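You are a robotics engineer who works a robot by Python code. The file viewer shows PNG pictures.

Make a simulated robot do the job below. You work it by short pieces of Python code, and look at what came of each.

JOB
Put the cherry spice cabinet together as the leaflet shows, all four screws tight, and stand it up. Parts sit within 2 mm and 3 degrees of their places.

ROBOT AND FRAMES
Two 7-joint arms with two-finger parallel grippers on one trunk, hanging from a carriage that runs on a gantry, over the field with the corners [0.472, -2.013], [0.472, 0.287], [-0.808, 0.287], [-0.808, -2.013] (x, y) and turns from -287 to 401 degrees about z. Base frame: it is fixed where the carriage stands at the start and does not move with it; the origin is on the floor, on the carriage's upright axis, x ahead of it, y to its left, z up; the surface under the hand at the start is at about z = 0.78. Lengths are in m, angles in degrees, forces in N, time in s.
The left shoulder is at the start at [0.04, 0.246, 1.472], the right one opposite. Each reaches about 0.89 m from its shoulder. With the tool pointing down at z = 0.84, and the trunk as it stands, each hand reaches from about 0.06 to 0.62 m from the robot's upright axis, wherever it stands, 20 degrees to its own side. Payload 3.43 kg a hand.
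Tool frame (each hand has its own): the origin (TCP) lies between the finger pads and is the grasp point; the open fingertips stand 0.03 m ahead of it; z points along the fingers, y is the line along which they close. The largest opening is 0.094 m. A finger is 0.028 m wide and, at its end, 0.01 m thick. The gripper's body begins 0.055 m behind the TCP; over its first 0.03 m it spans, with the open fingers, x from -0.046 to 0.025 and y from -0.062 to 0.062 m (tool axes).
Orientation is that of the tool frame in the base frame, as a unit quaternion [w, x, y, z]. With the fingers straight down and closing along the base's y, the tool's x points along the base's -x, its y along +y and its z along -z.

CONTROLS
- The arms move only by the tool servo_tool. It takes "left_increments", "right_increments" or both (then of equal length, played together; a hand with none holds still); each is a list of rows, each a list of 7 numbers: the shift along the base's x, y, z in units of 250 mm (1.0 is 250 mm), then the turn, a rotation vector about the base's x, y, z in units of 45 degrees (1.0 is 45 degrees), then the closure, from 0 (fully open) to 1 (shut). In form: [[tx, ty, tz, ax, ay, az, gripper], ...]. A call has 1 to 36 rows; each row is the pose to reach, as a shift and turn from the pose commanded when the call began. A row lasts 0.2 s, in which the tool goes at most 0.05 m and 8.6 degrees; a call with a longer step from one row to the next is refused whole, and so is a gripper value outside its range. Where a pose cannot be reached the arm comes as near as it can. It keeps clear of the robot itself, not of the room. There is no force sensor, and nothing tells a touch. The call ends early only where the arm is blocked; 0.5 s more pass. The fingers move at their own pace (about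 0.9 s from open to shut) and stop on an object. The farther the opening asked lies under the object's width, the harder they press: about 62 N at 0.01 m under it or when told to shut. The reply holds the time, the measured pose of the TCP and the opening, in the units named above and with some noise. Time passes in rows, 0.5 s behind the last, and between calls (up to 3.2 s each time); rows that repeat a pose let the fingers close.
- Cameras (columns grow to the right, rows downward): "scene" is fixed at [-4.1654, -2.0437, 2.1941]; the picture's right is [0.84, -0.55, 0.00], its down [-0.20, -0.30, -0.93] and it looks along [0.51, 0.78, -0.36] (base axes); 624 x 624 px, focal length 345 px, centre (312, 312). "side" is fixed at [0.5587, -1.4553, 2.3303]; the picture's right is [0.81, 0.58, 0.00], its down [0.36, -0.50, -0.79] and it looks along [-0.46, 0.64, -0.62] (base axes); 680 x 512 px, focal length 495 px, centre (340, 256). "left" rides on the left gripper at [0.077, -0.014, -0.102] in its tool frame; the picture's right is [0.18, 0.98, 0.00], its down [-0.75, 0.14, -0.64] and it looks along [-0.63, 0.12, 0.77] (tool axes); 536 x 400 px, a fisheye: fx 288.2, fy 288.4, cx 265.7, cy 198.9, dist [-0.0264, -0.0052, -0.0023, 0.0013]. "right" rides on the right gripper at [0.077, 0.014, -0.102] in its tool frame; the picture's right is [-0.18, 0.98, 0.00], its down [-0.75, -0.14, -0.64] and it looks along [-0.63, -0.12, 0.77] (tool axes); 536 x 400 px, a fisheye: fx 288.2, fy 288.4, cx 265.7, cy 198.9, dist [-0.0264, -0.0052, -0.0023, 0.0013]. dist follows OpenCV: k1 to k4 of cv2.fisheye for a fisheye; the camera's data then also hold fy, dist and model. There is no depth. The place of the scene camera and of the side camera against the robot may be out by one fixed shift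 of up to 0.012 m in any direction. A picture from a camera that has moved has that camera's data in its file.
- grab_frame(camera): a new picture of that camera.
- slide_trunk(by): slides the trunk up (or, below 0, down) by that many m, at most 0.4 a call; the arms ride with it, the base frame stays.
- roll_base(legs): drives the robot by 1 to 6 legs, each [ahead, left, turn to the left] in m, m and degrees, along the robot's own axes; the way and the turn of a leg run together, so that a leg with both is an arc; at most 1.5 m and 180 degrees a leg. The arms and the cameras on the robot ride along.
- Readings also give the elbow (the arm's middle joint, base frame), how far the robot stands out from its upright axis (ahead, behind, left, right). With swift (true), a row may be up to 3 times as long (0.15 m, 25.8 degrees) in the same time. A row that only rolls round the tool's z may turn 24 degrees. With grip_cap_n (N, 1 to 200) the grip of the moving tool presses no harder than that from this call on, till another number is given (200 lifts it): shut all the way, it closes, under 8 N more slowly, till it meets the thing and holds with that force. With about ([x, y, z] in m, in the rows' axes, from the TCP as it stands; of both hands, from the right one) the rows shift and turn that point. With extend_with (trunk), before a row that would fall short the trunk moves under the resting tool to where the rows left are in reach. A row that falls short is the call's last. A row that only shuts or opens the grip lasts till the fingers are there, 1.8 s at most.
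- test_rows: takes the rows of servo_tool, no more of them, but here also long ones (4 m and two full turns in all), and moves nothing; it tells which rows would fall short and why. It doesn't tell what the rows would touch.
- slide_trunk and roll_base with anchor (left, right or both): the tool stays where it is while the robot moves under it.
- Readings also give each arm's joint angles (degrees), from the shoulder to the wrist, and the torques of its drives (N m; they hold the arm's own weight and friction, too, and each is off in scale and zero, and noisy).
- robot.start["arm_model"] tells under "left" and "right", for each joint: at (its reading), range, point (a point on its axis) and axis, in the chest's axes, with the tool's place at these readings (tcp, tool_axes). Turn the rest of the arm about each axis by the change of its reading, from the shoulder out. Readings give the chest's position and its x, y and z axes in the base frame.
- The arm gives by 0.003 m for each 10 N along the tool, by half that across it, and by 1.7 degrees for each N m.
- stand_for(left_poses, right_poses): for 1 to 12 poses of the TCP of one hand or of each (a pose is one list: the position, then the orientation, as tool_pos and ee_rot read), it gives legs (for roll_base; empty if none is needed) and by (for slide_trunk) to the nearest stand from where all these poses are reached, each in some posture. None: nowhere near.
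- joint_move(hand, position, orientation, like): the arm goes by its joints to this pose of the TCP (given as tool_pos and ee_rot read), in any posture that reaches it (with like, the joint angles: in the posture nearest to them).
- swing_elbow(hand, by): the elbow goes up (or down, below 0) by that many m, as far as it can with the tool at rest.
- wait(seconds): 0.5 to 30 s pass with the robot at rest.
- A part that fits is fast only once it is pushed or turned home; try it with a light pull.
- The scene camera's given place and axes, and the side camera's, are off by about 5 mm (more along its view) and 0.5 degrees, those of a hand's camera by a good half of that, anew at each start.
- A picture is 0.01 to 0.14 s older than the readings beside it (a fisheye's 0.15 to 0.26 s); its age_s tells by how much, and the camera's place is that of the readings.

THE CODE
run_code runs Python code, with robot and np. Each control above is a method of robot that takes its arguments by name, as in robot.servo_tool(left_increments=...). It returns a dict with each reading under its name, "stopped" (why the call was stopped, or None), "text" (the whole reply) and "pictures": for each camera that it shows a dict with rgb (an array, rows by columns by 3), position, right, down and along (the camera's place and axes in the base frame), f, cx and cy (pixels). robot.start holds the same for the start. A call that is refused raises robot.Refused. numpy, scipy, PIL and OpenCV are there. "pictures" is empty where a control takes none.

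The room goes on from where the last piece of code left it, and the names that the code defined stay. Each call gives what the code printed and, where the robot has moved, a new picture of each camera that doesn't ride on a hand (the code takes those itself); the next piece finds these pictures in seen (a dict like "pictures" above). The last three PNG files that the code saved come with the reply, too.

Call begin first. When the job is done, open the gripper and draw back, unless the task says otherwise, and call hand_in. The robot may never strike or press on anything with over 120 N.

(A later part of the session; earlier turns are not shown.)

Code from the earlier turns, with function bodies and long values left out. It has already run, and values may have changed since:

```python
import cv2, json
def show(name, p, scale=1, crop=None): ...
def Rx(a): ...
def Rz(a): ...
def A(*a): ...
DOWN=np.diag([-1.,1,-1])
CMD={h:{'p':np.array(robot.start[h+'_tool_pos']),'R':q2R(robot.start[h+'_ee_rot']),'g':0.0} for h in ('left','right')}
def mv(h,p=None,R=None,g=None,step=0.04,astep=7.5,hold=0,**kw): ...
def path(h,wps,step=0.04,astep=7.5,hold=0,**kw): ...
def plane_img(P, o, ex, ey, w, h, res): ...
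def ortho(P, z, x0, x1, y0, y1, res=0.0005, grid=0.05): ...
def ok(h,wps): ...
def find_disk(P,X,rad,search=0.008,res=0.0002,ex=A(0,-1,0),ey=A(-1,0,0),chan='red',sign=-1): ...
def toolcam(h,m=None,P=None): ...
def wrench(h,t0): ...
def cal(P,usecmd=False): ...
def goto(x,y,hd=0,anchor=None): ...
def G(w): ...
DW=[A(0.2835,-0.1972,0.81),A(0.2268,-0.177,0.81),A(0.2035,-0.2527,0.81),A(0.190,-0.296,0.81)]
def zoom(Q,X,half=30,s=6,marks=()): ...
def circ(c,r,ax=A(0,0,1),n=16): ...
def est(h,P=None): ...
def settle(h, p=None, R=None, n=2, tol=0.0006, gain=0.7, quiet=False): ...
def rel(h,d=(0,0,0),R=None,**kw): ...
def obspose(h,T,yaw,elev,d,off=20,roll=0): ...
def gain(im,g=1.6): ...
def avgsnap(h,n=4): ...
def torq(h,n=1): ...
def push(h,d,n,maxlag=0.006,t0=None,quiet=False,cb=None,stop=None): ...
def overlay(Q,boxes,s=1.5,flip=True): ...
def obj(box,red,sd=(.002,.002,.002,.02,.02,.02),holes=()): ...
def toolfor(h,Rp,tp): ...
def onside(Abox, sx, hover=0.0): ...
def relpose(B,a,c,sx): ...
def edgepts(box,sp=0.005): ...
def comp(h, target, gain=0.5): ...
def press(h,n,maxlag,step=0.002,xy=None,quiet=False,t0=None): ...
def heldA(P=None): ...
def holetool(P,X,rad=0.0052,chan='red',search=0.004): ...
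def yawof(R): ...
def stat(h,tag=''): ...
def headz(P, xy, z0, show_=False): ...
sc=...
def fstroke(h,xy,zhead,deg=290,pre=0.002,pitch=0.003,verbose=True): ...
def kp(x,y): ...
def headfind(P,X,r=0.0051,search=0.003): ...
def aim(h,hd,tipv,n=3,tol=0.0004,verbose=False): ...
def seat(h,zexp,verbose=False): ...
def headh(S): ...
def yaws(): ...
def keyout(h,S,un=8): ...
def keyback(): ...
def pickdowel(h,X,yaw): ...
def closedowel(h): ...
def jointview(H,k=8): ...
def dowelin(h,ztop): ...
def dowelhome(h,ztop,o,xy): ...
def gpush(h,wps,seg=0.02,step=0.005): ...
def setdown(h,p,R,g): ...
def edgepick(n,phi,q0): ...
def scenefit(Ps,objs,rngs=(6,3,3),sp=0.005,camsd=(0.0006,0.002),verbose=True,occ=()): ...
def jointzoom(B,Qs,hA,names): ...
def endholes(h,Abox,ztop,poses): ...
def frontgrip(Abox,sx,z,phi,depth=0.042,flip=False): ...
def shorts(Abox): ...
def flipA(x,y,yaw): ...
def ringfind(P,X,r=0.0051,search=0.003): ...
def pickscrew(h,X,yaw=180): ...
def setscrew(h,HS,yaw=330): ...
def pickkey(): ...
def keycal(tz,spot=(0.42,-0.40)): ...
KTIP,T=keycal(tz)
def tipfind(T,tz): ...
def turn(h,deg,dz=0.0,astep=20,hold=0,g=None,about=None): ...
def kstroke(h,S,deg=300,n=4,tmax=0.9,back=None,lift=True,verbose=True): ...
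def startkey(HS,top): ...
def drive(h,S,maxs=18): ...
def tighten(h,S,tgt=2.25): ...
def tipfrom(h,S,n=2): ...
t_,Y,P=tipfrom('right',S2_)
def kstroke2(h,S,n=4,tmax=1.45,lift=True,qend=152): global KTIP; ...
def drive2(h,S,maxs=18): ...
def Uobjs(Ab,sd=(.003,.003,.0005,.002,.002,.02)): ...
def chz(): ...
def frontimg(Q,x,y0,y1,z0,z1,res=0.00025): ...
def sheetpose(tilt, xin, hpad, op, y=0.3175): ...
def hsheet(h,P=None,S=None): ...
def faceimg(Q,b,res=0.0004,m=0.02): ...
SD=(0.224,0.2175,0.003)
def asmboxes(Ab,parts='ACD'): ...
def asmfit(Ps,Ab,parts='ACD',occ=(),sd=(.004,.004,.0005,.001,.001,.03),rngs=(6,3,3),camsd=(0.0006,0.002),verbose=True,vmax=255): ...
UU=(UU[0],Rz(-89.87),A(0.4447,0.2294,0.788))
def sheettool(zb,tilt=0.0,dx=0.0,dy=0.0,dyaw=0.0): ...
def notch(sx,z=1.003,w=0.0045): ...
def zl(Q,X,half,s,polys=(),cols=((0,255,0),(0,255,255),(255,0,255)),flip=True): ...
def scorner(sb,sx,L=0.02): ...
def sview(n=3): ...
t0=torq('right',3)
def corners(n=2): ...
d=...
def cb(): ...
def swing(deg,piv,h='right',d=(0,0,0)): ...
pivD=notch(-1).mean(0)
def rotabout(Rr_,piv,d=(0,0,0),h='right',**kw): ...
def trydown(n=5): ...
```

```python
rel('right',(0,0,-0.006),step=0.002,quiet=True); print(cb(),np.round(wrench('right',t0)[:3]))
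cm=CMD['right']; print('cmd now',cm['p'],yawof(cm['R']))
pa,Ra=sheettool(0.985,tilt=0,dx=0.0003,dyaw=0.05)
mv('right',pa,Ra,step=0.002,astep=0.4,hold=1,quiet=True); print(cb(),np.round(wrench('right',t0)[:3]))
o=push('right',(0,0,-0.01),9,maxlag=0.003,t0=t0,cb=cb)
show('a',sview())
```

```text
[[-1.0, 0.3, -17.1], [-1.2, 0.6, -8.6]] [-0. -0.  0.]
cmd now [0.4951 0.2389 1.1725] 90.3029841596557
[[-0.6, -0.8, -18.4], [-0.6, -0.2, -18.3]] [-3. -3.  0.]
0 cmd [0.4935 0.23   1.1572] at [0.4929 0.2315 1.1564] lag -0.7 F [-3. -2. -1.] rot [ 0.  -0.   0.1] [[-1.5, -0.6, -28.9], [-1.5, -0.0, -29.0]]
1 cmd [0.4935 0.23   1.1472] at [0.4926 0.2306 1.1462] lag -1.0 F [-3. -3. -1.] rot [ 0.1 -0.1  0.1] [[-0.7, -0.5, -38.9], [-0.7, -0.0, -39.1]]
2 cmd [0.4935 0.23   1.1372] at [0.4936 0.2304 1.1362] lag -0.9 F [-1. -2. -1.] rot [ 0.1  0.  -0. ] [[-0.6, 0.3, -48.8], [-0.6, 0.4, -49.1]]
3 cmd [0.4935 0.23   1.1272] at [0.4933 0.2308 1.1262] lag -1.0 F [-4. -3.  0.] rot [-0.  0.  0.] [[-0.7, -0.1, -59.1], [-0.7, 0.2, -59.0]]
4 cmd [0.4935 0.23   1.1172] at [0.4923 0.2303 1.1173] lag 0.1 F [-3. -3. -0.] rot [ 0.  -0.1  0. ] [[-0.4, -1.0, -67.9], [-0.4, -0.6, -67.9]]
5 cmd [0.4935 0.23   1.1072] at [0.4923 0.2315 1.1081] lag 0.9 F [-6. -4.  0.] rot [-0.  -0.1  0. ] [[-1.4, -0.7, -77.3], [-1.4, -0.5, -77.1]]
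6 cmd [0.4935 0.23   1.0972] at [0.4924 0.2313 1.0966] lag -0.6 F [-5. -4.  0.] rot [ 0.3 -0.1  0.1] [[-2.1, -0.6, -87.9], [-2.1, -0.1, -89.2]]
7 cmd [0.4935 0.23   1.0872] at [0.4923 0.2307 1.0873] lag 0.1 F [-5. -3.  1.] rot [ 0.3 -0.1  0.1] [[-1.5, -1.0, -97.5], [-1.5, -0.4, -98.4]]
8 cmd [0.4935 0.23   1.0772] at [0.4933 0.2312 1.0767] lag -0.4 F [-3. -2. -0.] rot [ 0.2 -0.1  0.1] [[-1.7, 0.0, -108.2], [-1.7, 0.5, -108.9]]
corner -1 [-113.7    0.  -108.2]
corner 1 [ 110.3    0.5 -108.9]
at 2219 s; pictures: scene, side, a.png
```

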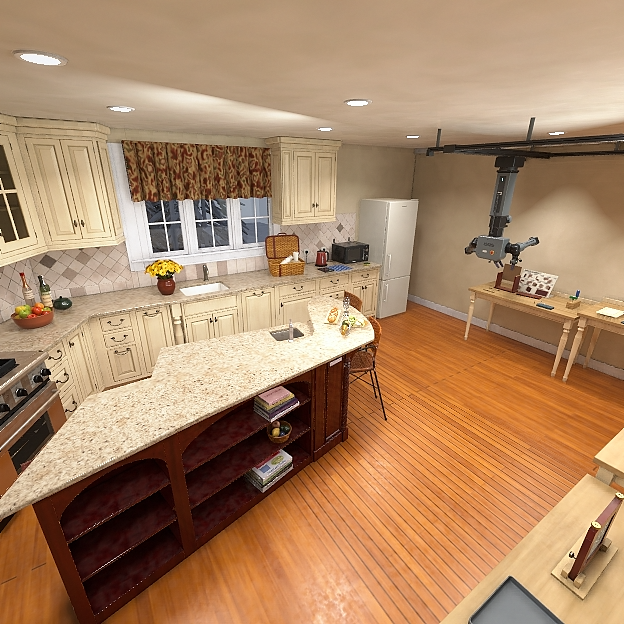

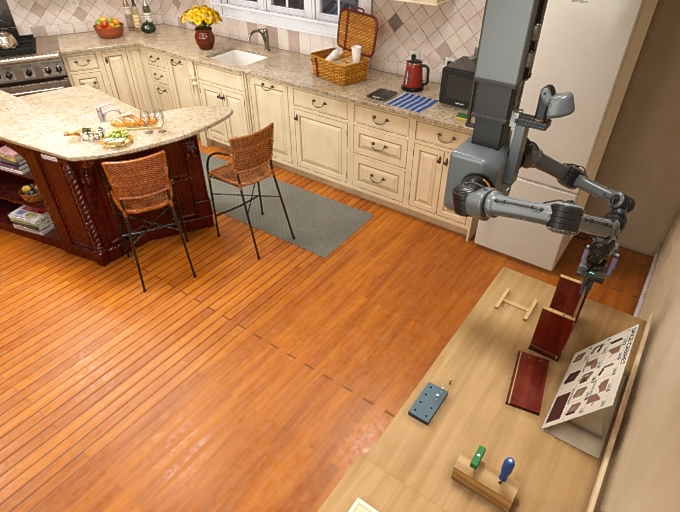

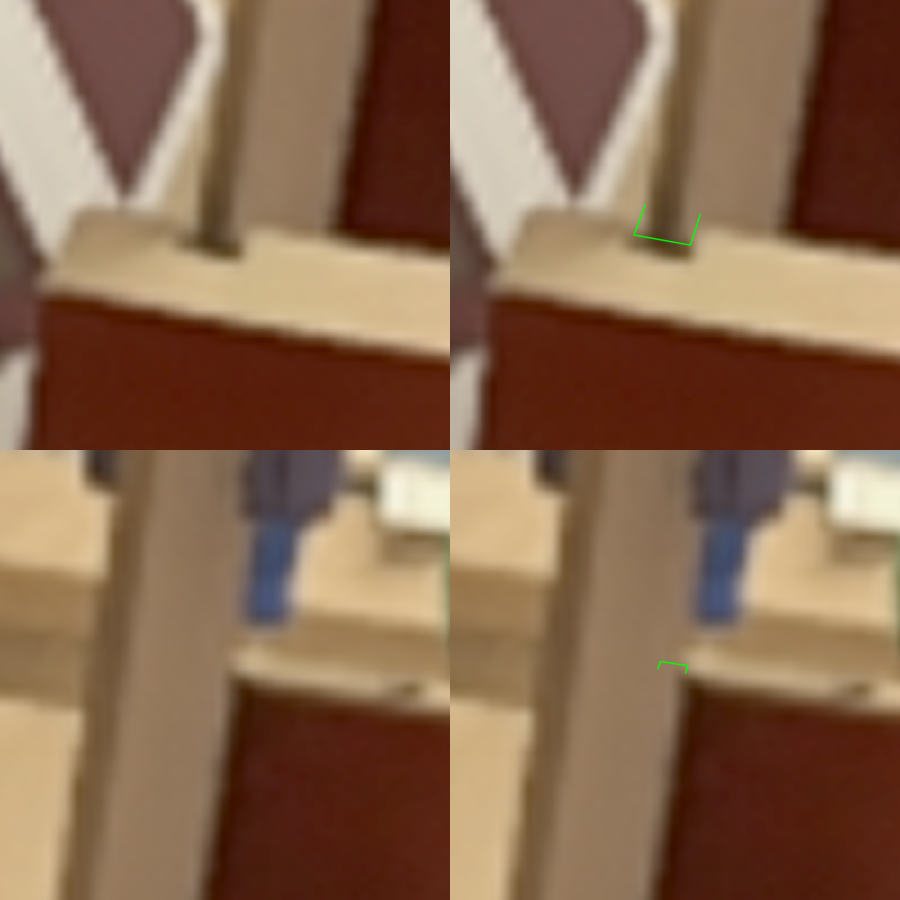

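```python
rel('right',(0.0003,0.0008,0),quiet=True)
o=push('right',(0,0,-0.0133),7,maxlag=0.003,t0=t0,quiet=True); print(cb(),o[-1][1:])
o=push('right',(0,0,-0.002),9,maxlag=0.0028,t0=t0,cb=cb)
show('a',sview())
```

```text
[[-1.6, -0.0, -201.1], [-1.6, 0.1, -201.0]] (np.float64(4.12862706089534e-05), array([-10.0231,  -2.5723,   4.4378,   0.1647,  -2.1605,   0.3392]))
0 cmd [0.4938 0.2308 0.9821] at [0.4923 0.2311 0.9824] lag 0.3 F [-7. -1.  2.] rot [ 0.  -0.1  0. ] [[-1.0, -0.7, -202.9], [-1.0, -0.5, -202.8]]
1 cmd [0.4938 0.2308 0.9801] at [0.4928 0.2313 0.9797] lag -0.4 F [-7. -4.  3.] rot [-0.  -0.1  0.1] [[-1.2, 0.0, -205.6], [-1.2, 0.3, -205.4]]
2 cmd [0.4938 0.2308 0.9781] at [0.4932 0.2311 0.9776] lag -0.5 F [-5.  1.  2.] rot [-0.1 -0.1 -0. ] [[-1.0, 0.1, -208.2], [-1.0, 0.3, -208.0]]
3 cmd [0.4938 0.2308 0.9761] at [0.4928 0.2303 0.9755] lag -0.6 F [-7. -2.  4.] rot [-0.  -0.1 -0. ] [[-0.3, -0.2, -209.7], [-0.3, -0.1, -209.7]]
4 cmd [0.4938 0.2308 0.9741] at [0.4931 0.2314 0.974 ] lag -0.1 F [-7.  1.  3.] rot [-0.1 -0.1 -0. ] [[-1.1, 0.1, -211.4], [-1.1, 0.2, -211.1]]
5 cmd [0.4938 0.2308 0.9721] at [0.492  0.2315 0.972 ] lag -0.1 F [-7.  0.  2.] rot [-0.1 -0.  -0. ] [[-1.3, -1.2, -213.3], [-1.3, -1.0, -213.1]]
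6 cmd [0.4938 0.2308 0.9701] at [0.492  0.2315 0.972 ] lag 1.9 F [-5. -0. -4.] rot [-0.1 -0.  -0. ] [[-1.1, -0.8, -212.9], [-1.1, -0.8, -212.7]]
7 cmd [0.4938 0.2308 0.9681] at [0.4928 0.2313 0.9724] lag 4.3 F [-3.  2. -9.] rot [-0.   0.2 -0. ] [[-1.2, -0.9, -212.9], [-1.2, -0.9, -212.8]]
corner -1 [-113.2   -0.9 -212.9]
corner 1 [ 110.8   -0.8 -212.8]
at 2232 s; pictures: scene, side, a.png
```

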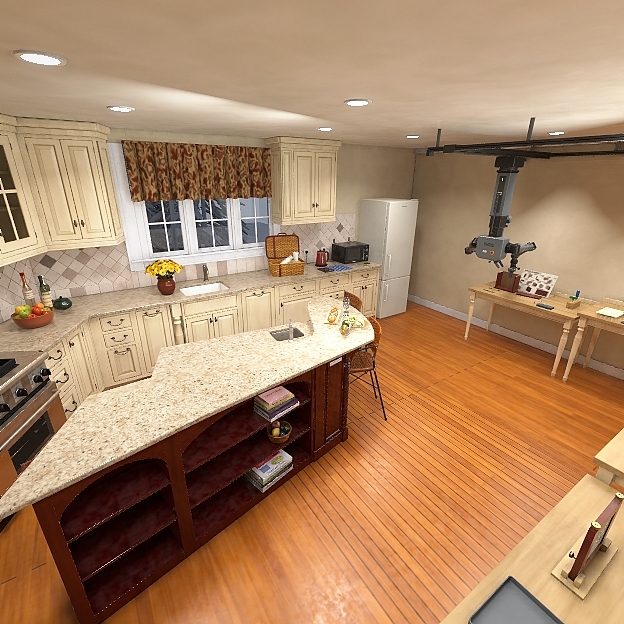

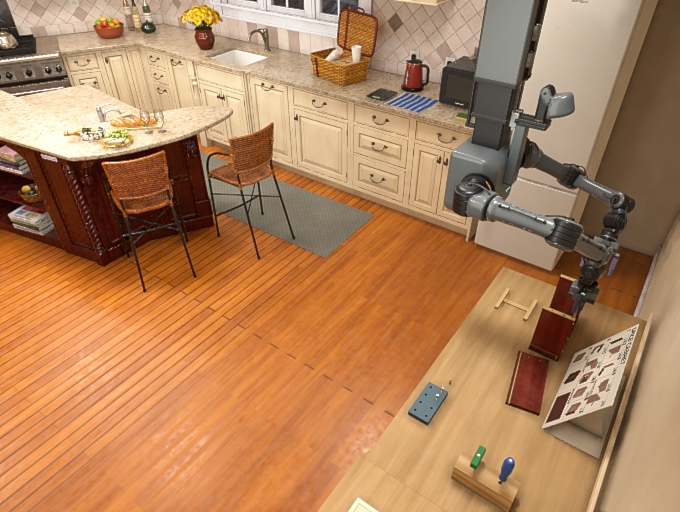

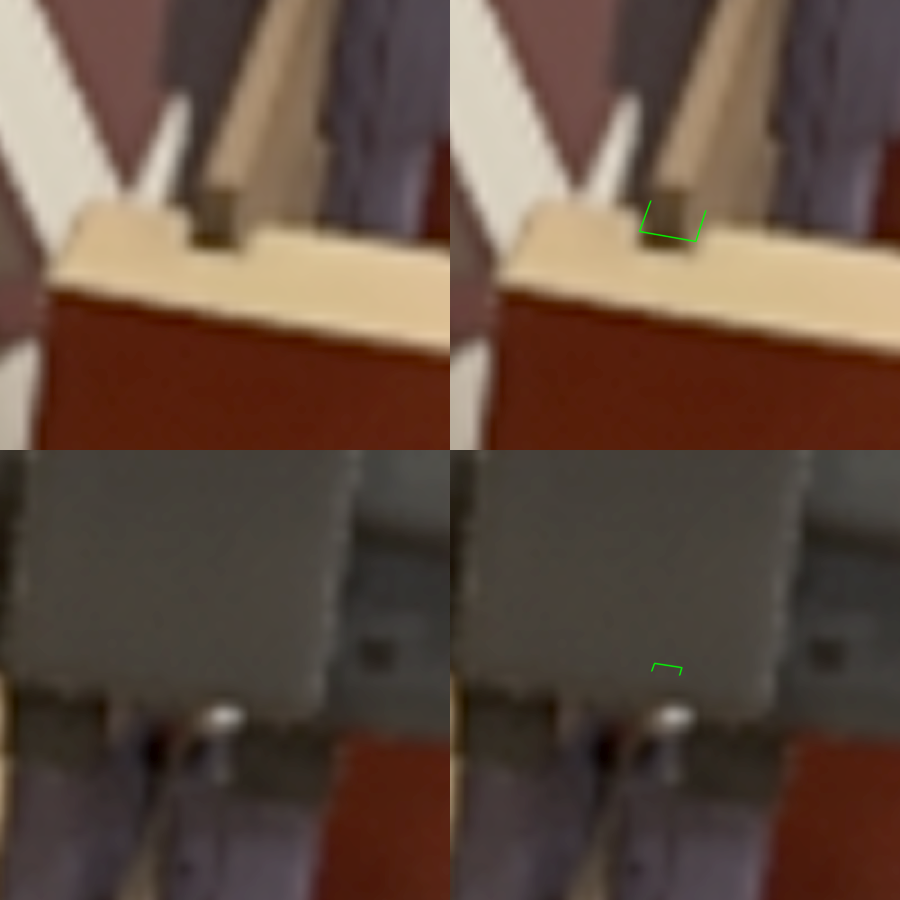

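```python
rel('right',(-0.0006,0,0.003),quiet=True); mv('right',g=G(0.03),hold=4,quiet=True); rel('right',(0,0,0.08),step=0.012,quiet=True); rel('right',(-0.05,0,0.06),hold=1)
rel('left',(0,0.02,0.02),quiet=True,hold=1)
PL=avgsnap('left',2); PR=avgsnap('right',2)
def sheetin(Ab):
    Ru=Ab[1]; return SD,np.c_[Ru[:,0],Ru[:,2],-Ru[:,1]],Ab[2]+Ru@A(0,0.0485,0.002+SD[1]/2)
UU2,Qs=asmfit([PL,PR],UU,occ=[sheetin(UU)])
bx=list(asmboxes(UU2).values())+[sheetin(UU2)]
show('a',np.hstack([overlay(Qs[0],bx,1.5),overlay(Qs[1],bx,1.5)]))
print(DW)
```

```text
right p [0.4436 0.2333 1.1126] err mm [0.4 2.5 1.5] rot [-0.1 -0.1  0.1] open 0.0294 q [108.0, 14.7, -117.1, 104.7, -63.5, 11.3, 88.6] t 2237.1
edges [(0, 'C', 36, 0.11), (0, 'D', 42, 0.15), (1, 'A', 24, 0.05), (1, 'D', 47, 0.02)]
   0 [-0.   1.1  0.4] [0.04 0.01 0.05]
   1 [ 0.2  0.5 -0. ] [-0.09 -0.11  0.06]
   2 [-0.2 -0.6 -0.5] [-0.13  0.08 -0.02]
[array([ 0.2829, -0.1967,  0.81  ]), array([ 0.2268, -0.177 ,  0.81  ]), array([ 0.2035, -0.2527,  0.81  ]), array([ 0.19 , -0.296,  0.81 ])]
at 2239 s; pictures: scene, side, a.png
```

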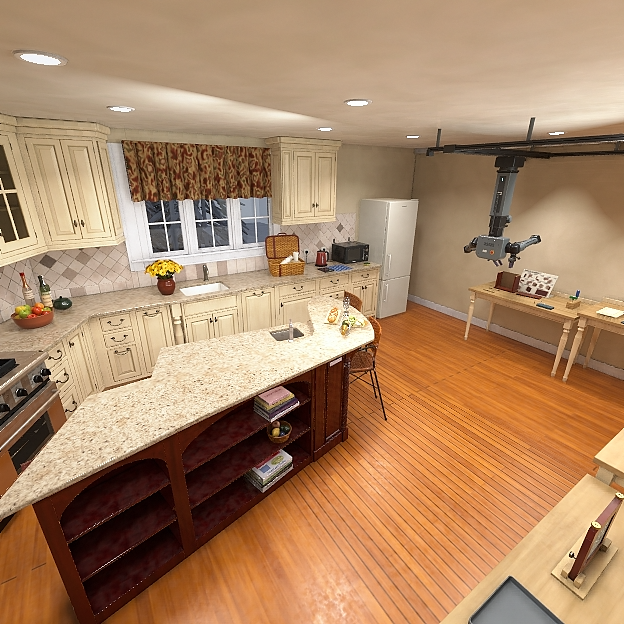

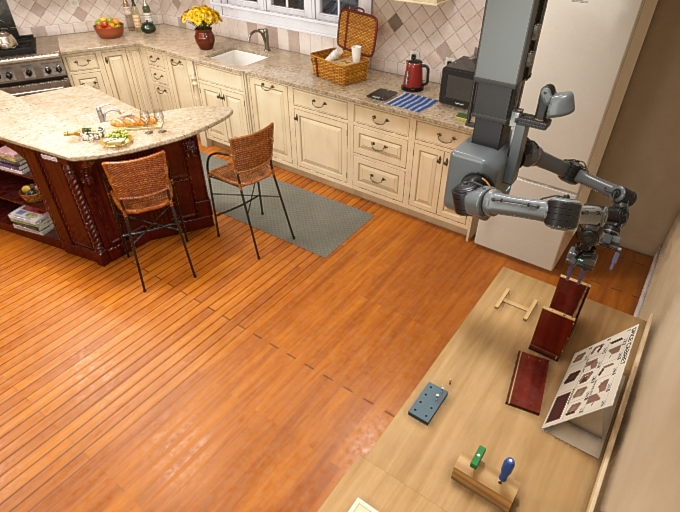

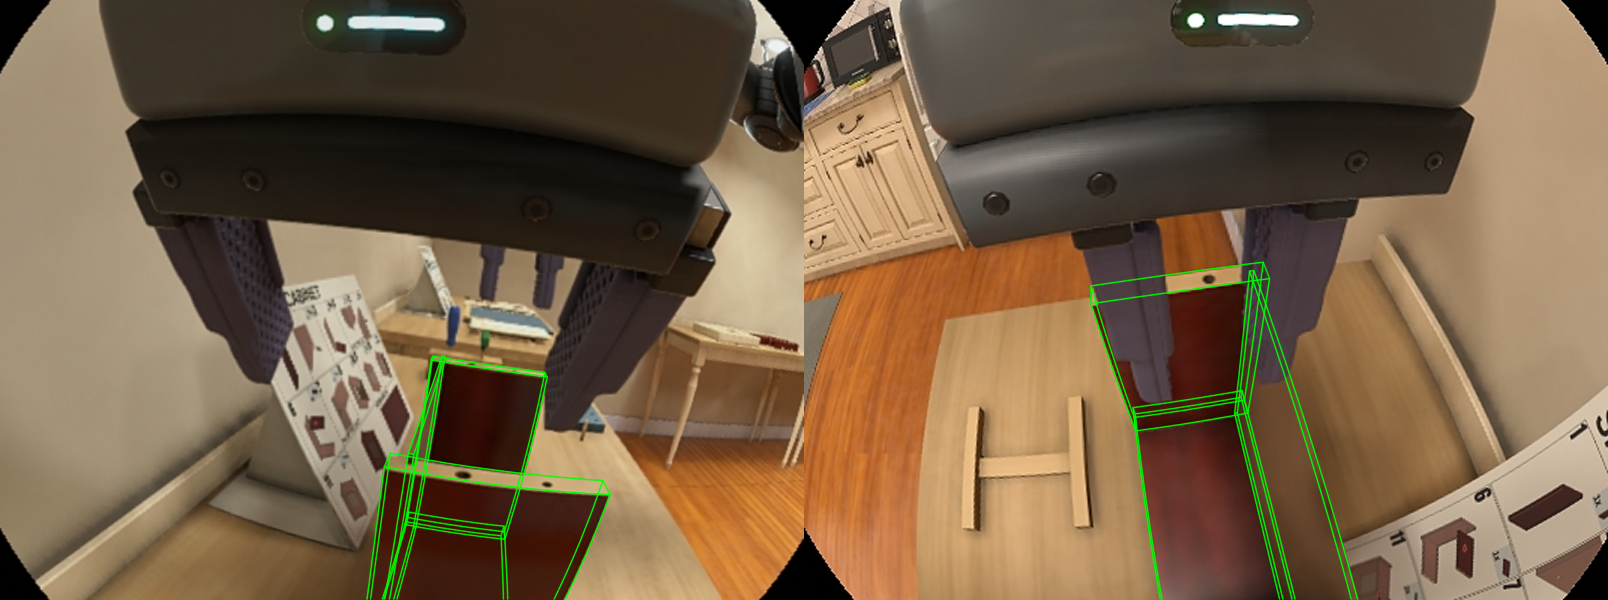

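```python
UU=(UU[0],Rz(-89.85),A(0.4447,0.2300,0.788))
w=[(A(0.47,0.52,1.14),None,None),(A(0.40,0.64,1.14),Rz(25)@CMD['left']['R'],None)]; assert ok('left',w); path('left',w,quiet=True)
mv('right',(0.36,0.10,1.12),quiet=True)
goto(-0.02,0.12)
w=[(A(0.25,-0.2,1.0),Rz(180)@DOWN@Rz(45),None),(A(0.20,-0.27,0.93),Rz(180)@DOWN,G(0.05))]; assert ok('right',w); path('right',w,hold=1); rel('right',(0,0,-0.001),quiet=True)
P=avgsnap('right',2); show('a',P['rgb']); show('b',ortho(cal(P),0.81,0.12,0.30,-0.40,-0.20,res=0.00025,grid=0.02))
```

```text
base [-0.0218  0.1151  0.    ] chest [-0.0221, 0.1169, 1.4041] [('left', array([0.3786, 0.4778, 1.1384])), ('right', array([ 0.3372, -0.0626,  1.121 ]))]
right p [ 0.2005 -0.2673  0.93  ] err mm [0.5 2.7 0. ] rot [ 0.1 -0.   0. ] open 0.0497 q [76.8, 83.4, -126.1, 126.2, -47.7, -27.8, -57.6] t 2247.9
at 2249 s; pictures: scene, side, a.png, b.png
```

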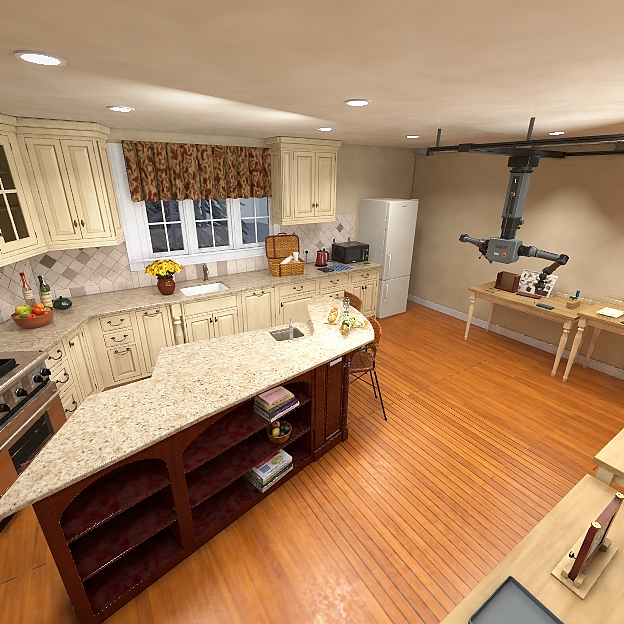

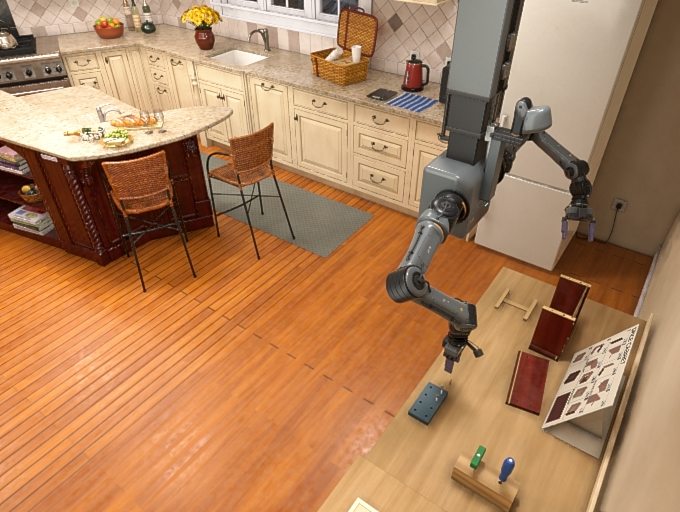

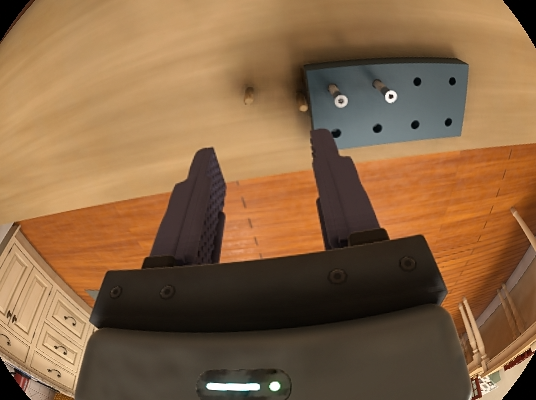

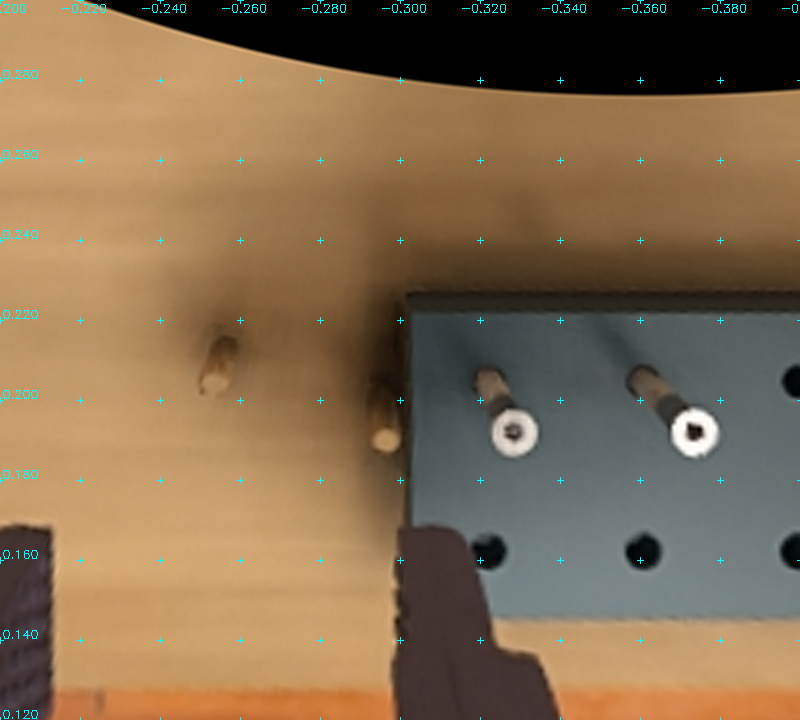

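```python
DW[2]=A(0.2043,-0.2533,0.81); DW[3]=A(0.1902,-0.2962,0.81)
im,DZ,P=pickdowel('right',DW[2],180); print(DZ); show('a',im)
```

```text
0.046335789853894194
at 2256 s; pictures: scene, side, a.png
```

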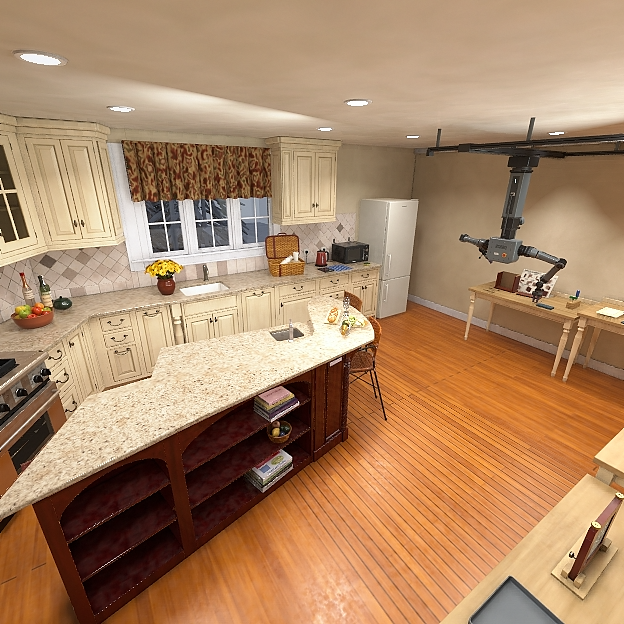

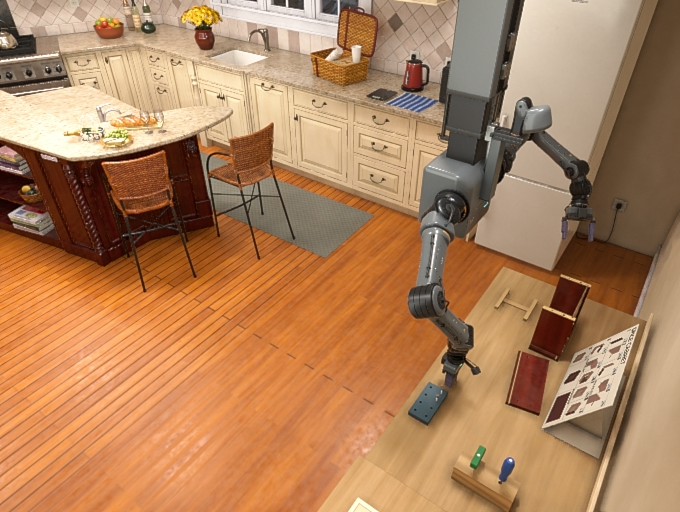

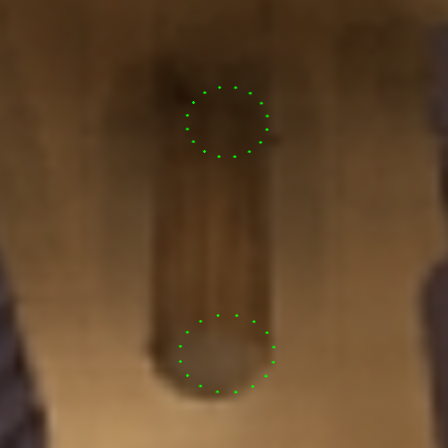

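```python
rel('right',(0,0.0009,0),quiet=True); DZ=est('right')[0][2]-0.78; closedowel('right')
def dhole(sx,Ab=None):
    Ab=Ab or UU; X=Ab[2]+Ab[1]@A(sx*0.115,0.020,0); X[2]=1.003; return X
HD=dhole(-1); R=Rz(180)@DOWN
w=[(A(0.25,-0.15,1.10),R,None),(HD+[0,-0.1,0.11],R,None),(HD+[0,0,DZ+0.03],R,None)]; assert ok('right',w+[(HD+[0,0,DZ-0.02],R,None)])
path('right',w,quiet=True); mv('right',HD+[0,0,DZ+0.012],step=0.005,quiet=True); settle('right',HD+[0,0,DZ+0.012],R,n=1)
P=avgsnap('right',3); T=toolcam('right',P=P)
Y,d,Re,sc,e=holetool(P,HD,rad=0.0043,chan='gray'); print(Y,HD,d,sc)
show('a',np.hstack([gain(zoom(T,(0,0,DZ),28,10,[circ((0,0,DZ-0.03),.003),circ((0,0,DZ),.003),circ((0,0,DZ-0.001),.004)])),zoom(cal(P),Y,28,10,[circ(Y,0.0043)])]))
```

```text
right p [ 0.2051 -0.2544  0.827 ] err mm [-0.1  0.5 -0.5] rot [0.1 0.1 0. ] open 0.0058 q [58.8, 68.3, -123.2, 109.8, -31.0, -28.2, -60.9] t 2261.5
right hand would fall short: row 2, 6, 7 (row 2: joint 4, 5 at its end (1 is at the shoulder); short by 0.028 m and 0.0 degrees; no clear posture reaches the last pose from here; it does with the tool turned by [11.0, -11.0, 0.0] degrees about the base axes; with extend_with the robot looks for a place from which the rows are in reach)
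Traceback (most recent call last):
  File "code155", line 6, in <module>
    w=[(A(0.25,-0.15,1.10),R,None),(HD+[0,-0.1,0.11],R,None),(HD+[0,0,DZ+0.03],R,None)]; assert ok('right',w+[(HD+[0,0,DZ-0.02],R,None)])
                                                                                                ~~^^^^^^^^^^^^^^^^^^^^^^^^^^^^^^^^^^^^^^^
AssertionError
at 2263 s; pictures: scene, side
```

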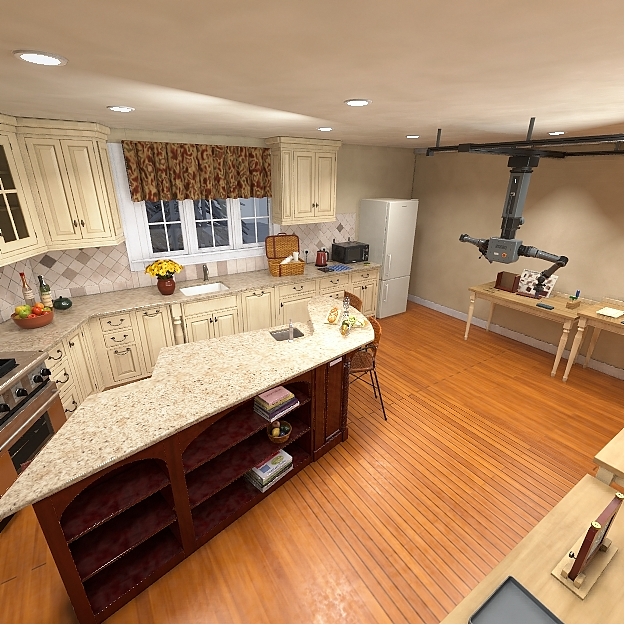

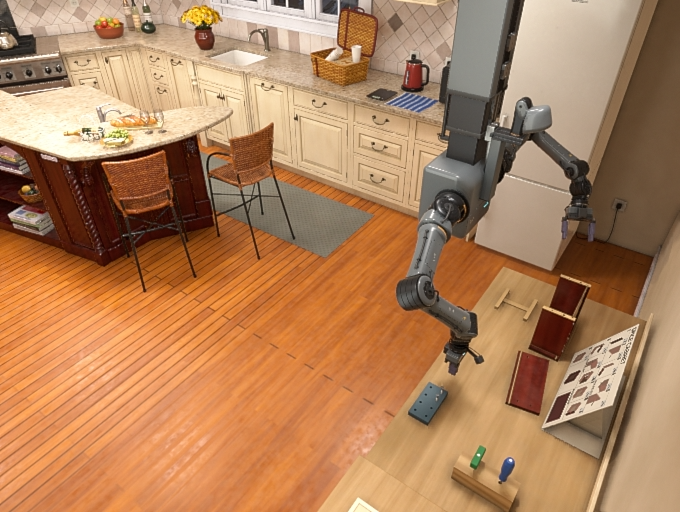

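```python
w=[(A(0.28,-0.20,0.96),R,None),(A(0.36,-0.06,1.11),R,None)]; assert ok('right',w); path('right',w,quiet=True)
goto(0.02,0.28)
w=[(HD+[0,-0.1,0.11],R,None),(HD+[0,0,DZ+0.04],R,None)]; assert ok('right',w+[(HD+[0,0,DZ-0.02],R,None)])
path('right',w,quiet=True); mv('right',HD+[0,0,DZ+0.015],step=0.005,quiet=True); settle('right',HD+[0,0,DZ+0.015],R,n=1)
P=avgsnap('right',3); T=toolcam('right',P=P)
Y,d,Re,sc,e=holetool(P,HD,rad=0.0043,chan='gray'); print(Y,HD,d,sc)
show('a',np.hstack([gain(zoom(T,(0,0,DZ),28,10,[circ((0,0,DZ-0.03),.003),circ((0,0,DZ),.003),circ((0,0,DZ-0.001),.004)])),zoom(cal(P),Y,28,10,[circ(Y,0.0043)])]))
```

```text
base [0.0214 0.2818 0.    ] chest [0.0192, 0.2809, 1.4009] [('left', array([0.4208, 0.6419, 1.139 ])), ('right', array([0.4003, 0.1067, 1.1087]))]
  settle right [-1.4  2.1  0.8] [-0.15 -0.15  0.12]
  settle right [0.4 0.4 0.8] [-0.14 -0.17  0.14]
[0.465  0.3461 1.003 ] [0.4644 0.3451 1.003 ] [ 0.0011 -0.0014  0.0603] 0.903252124786377
at 2273 s; pictures: scene, side, a.png
```

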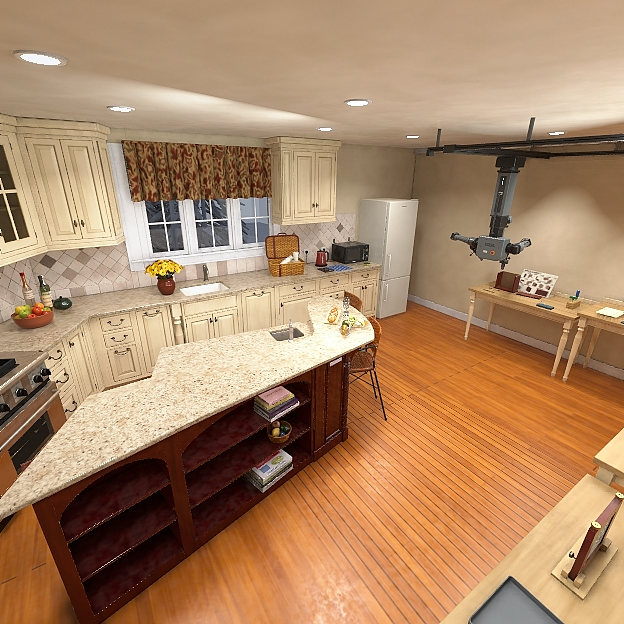

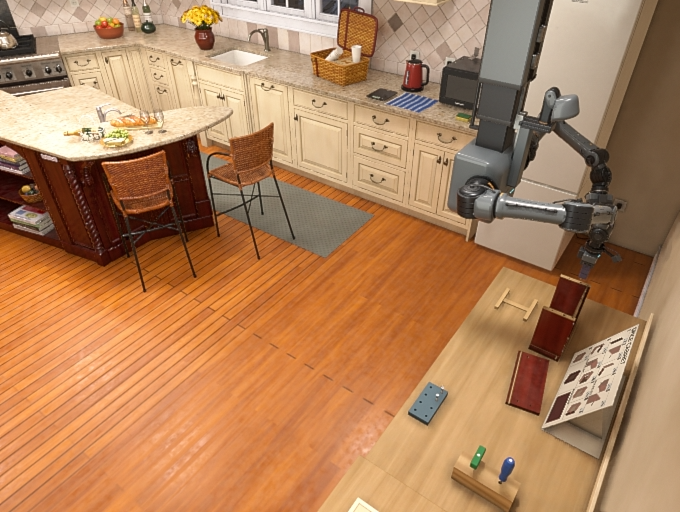

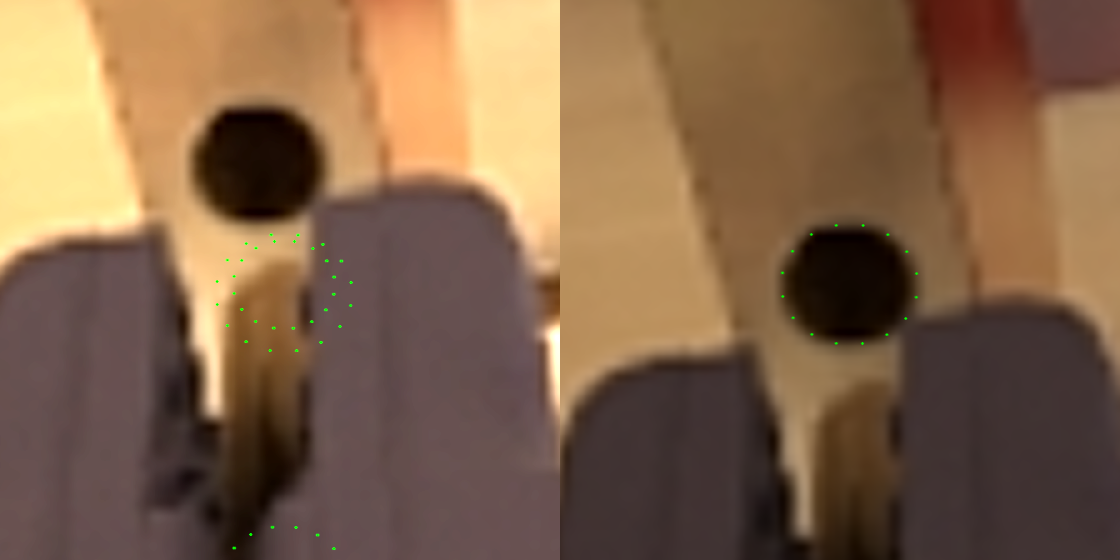

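```python
HD=Y.copy()
pD,RD=obspose('left',HD+[0,0,0.005],-85,18,0.25,off=25); print(pD)
w=[(pD+[0,0.07,0.03],RD,0),(pD,RD,0)]; assert ok('left',w); path('left',w,step=0.03,hold=1,quiet=True); rel('left',(0,0,0.001),quiet=True)
DT=A(-0.0015,0.0002,DZ)
def hover(H,gap,n=3):
    for i in range(n):
        e,Re=est('right'); d=H+[0,0,gap]-(e+Re@DT); print('   hover',np.round(d*1000,1))
        if np.abs(d[:2]).max()<0.0005 and abs(d[2])<0.0012: break
        rel('right',d*0.85,step=0.004,quiet=True)
hover(HD,0.004)
def jv2(H):
    PR=avgsnap('right',3); PL=avgsnap('left',3); e,Re=est('right',PR); tip=e+Re@DT
    mk=[circ(H,.0043),circ(tip,.003),circ(tip+[0,0,0.012],.004)]
    QL=cal(PL); Yl,sc,_=find_disk(QL,H+UU[1]@A(0,-0.045,0),0.0028,0.004,chan='gray'); print('tip-hole',np.round((tip-H)*1000,1),'left sees screw hole off by',None if Yl is None else np.round((Yl-H-UU[1]@A(0,-0.045,0))*1000,1))
    show('a',np.hstack([gain(zoom(cal(PR),H,22,12,mk)),gain(zoom(QL,H+[0,0,.007],22,12,mk)[::-1,::-1])]))
jv2(HD)
```

```text
[0.4495 0.4551 1.0718]
   hover [  2.6   1.5 -10.2]
   hover [ 0.5 -0.1 -2.5]
   hover [-0.2  0.4 -0.3]
tip-hole [ 0.3 -0.4  4.5] left sees screw hole off by [-0.6 -0.7  0. ]
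at 2278 s; pictures: scene, side, a.png
```

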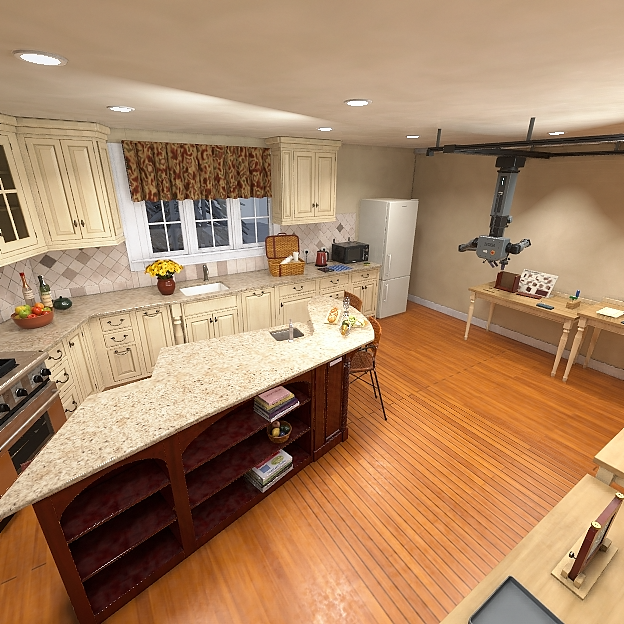

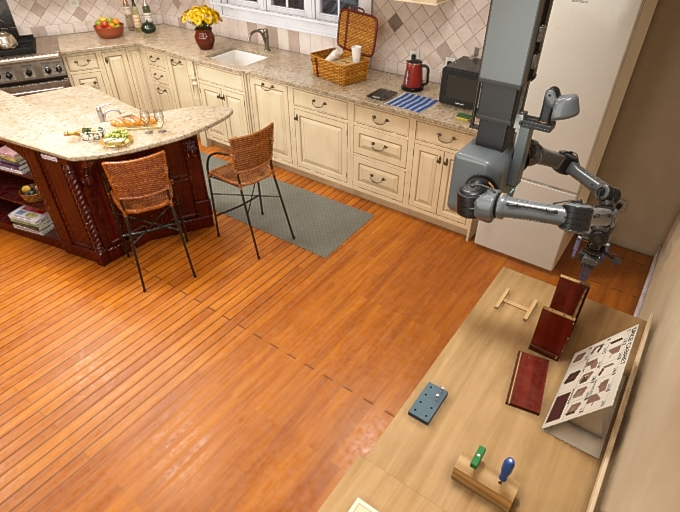

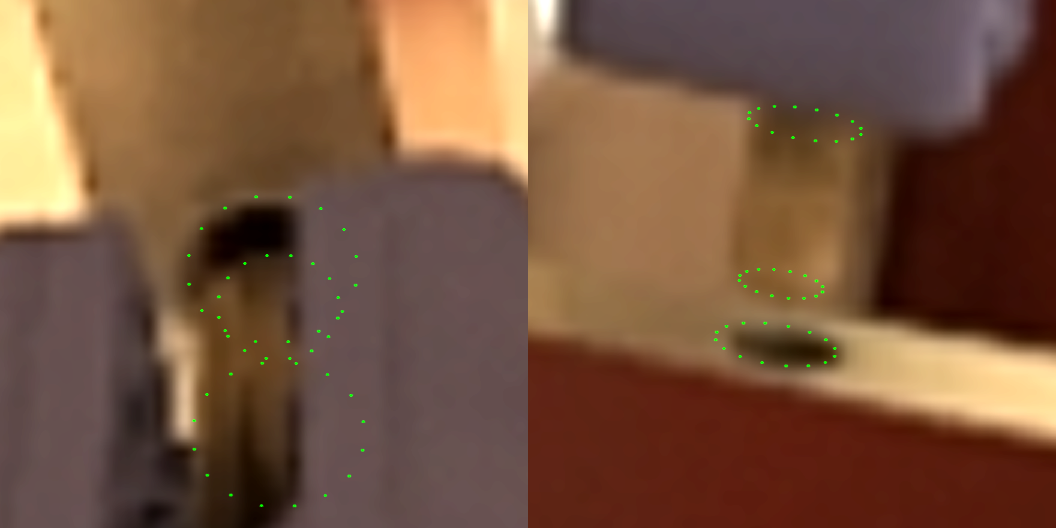

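```python
depth,o=dowelin('right',1.003); print(o[-1]); jv2(HD)
```

```text
[(np.float64(3.2), np.float64(-0.1)), (np.float64(0.4), np.float64(-1.3)), (np.float64(-0.8), np.float64(-1.0)), (np.float64(-2.0), np.float64(-0.7)), (np.float64(-2.9), np.float64(-0.1)), (np.float64(-3.6), np.float64(0.7)), (np.float64(-3.9), np.float64(1.9)), (np.float64(-5.6), np.float64(1.7)), (np.float64(-6.1), np.float64(2.7)), (np.float64(-6.3), np.float64(4.0)), (np.float64(-7.4), np.float64(4.4)), (np.float64(-7.6), np.float64(5.7)), (np.float64(-8.4), np.float64(6.4))]
depth mm 8.436330608026953
(array([0.4666, 0.3469, 1.0406]), np.float64(0.006357540942136364), array([  3.809 ,   0.3614, -17.1047,  -0.0855,  -0.2467,   0.0666]))
tip-hole [ 0.1  0.7 -8.4] left sees screw hole off by [-0.7  1.6  0. ]
at 2286 s; pictures: scene, side, a.png
```

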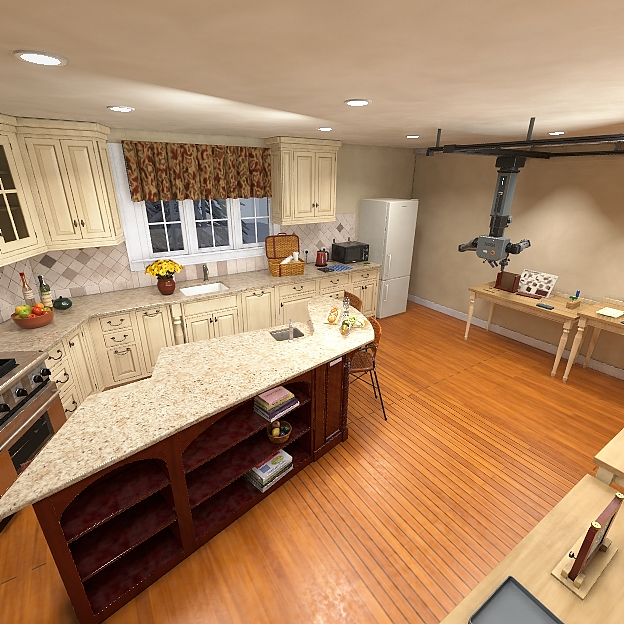

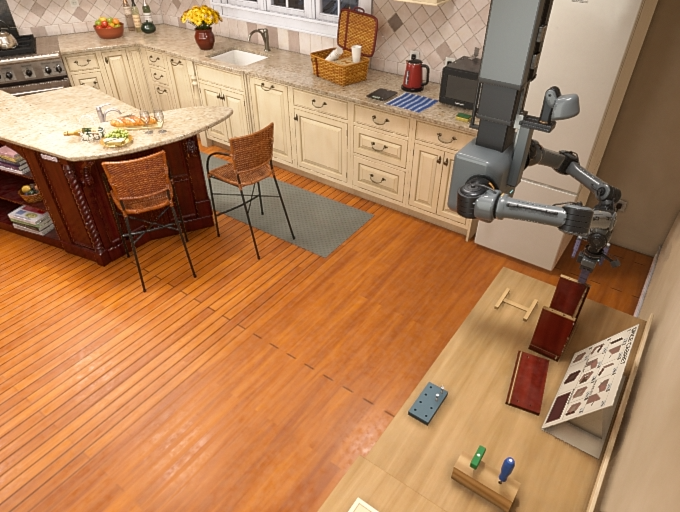

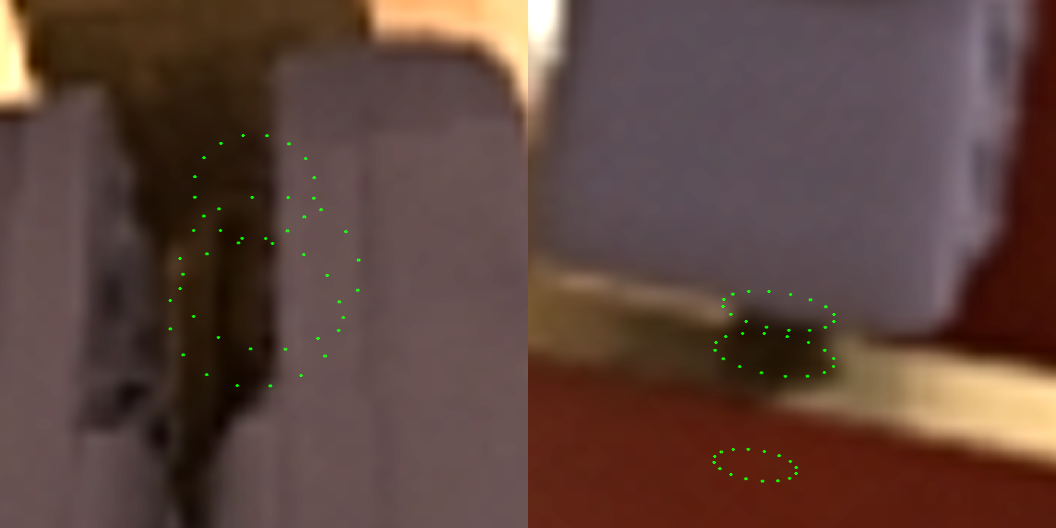

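```python
def dowelhome2(h,ztop,o,H,minout=0.0108,maxlag=0.019):
    mv(h,A(*CMD[h]['p'][:2],o[-1][0][2]),step=0.004,quiet=True); mv(h,g=G(0.03),hold=3,quiet=True); rel(h,(0,0,0.035),step=0.01,quiet=True)
    mv(h,g=1,hold=3,quiet=True); e=est(h)[0]; rel(h,A(H[0],H[1],ztop+0.057)-e,step=0.005,quiet=True); c0=CMD[h]['p'].copy()
    log=[]; t0=torq(h,2)
    for i in range(24):
        o=press(h,1,1,0.0018,xy=A(H[0],H[1],0),quiet=True,t0=t0) if False else None
        e=est(h)[0]; adj=(H-e)*[1,1,0]; adj=adj*0.4*(np.linalg.norm(adj)>0.001)
        rel(h,A(0,0,-0.0018)+adj,quiet=True); e=est(h)[0]; lag=e[2]-CMD[h]['p'][2]; out=e[2]-0.03-ztop; log.append((round(float(out*1000),1),round(float(lag*1000),1)))
        if lag>maxlag or out<minout: break
    print(log,np.round(wrench(h,t0)[:3]))
    mv(h,c0+[0,0,0.01],step=0.005,quiet=True)
dowelhome2('right',1.003,o,HD)
PL=avgsnap('left',3); show('a',gain(zoom(cal(PL),HD+[0,0,.007],22,12,[circ(HD,.004),circ(HD+[0,0,0.012],.003)])[::-1,::-1]))
```

```text
[(25.3, -2.1), (24.0, -1.6), (22.6, -1.2), (20.8, -1.2), (20.7, 0.5), (20.7, 2.4), (20.7, 4.1), (20.5, 5.7), (19.8, 6.8), (19.5, 8.3), (18.6, 9.2), (17.2, 9.6), (16.6, 10.8), (15.0, 11.0), (15.1, 12.9), (13.2, 12.8), (12.2, 13.6), (12.2, 15.4), (9.6, 14.6)] [  9.   5. -44.]
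at 2303 s; pictures: scene, side, a.png
```

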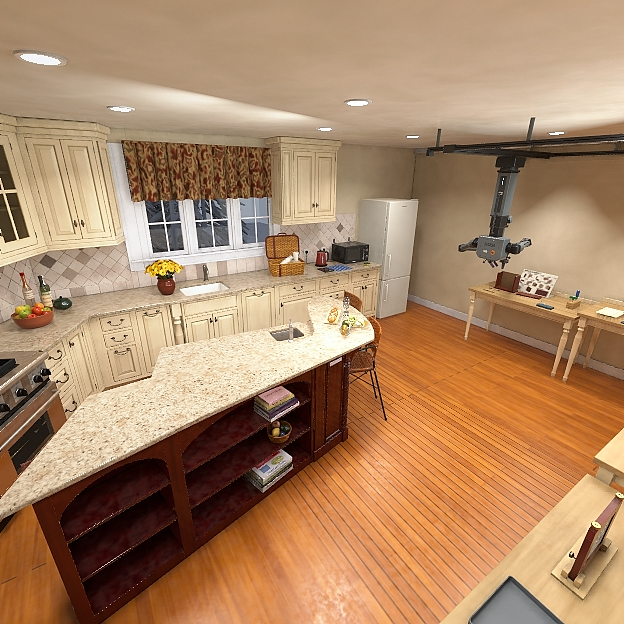

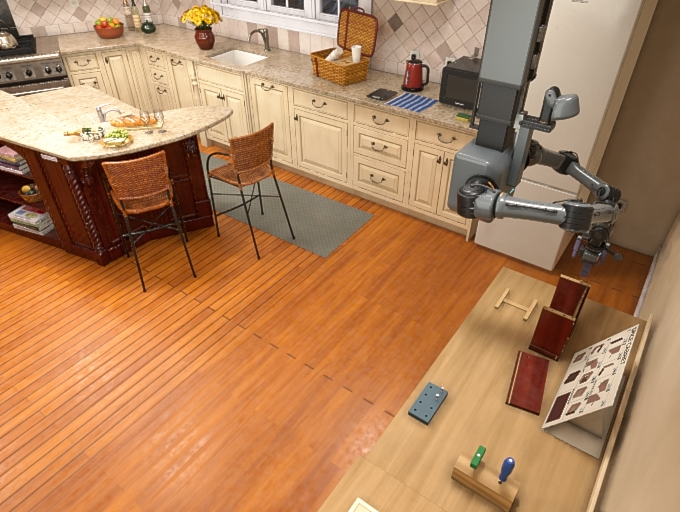

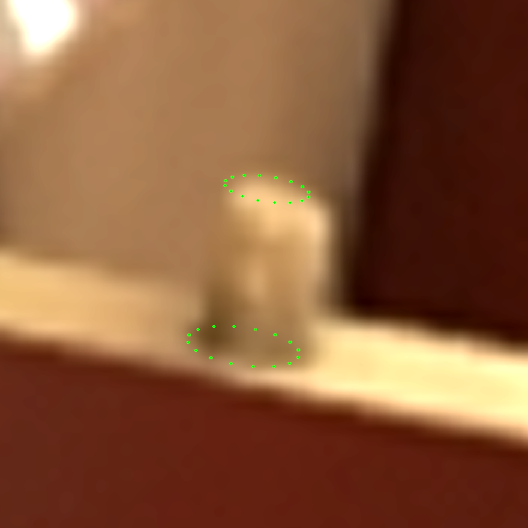

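```python
w=[(A(0.45,0.30,1.11),R,None),(A(0.40,0.10,1.11),R,None)]; path('right',w,quiet=True)
pD,RD=obspose('left',HD+[0,0,0.005],-90,10,0.17,off=24); print(pD,pD+RD[:,2]*0.03)
w=[(pD,RD,0)]; assert ok('left',w); path('left',w,step=0.015,hold=1,quiet=True); rel('left',(0,0,0.001),quiet=True)
PL=avgsnap('left',4); U2,Qs=asmfit([PL],UU,occ=[sheetin(UU)],sd=(1e-5,)*6,camsd=(0.001,0.003)); Q=Qs[0]
def sideimg(Q,H,ex,w=0.04,z0=-0.008,z1=0.022,res=0.00005):
    im=gain(plane_img(Q,H-np.array(ex)*w/2+[0,0,z1],ex,A(0,0,-1),w,z1-z0,res)).copy()
    for z in np.arange(-0.006,0.0201,0.002):
        r=int(round((z1-z)/res)); cv2.line(im,(0,r),(20,r),(0,255,0),1); cv2.putText(im,'%d'%round(z*1000),(24,r+4),0,0.4,(0,255,0),1)
        for u in (-0.006,0.006): cv2.circle(im,(int((w/2+u)/res),r),1,(0,255,0),-1)
    return im
show('a',sideimg(Q,HD,A(-1,0,0))); print(Q['position'])
```

```text
[0.4655 0.3854 1.0442] [0.4655 0.3605 1.0274]
edges [(0, 'C', 19, 0.21), (0, 'D', 31, 0.08)]
   0 [ 0. -0.  0.] [0. 0. 0.]
   1 [-0.1  0.3 -1.4] [-0.21 -0.13 -0.04]
[0.4534 0.5109 1.0376]
at 2307 s; pictures: scene, side, a.png
```

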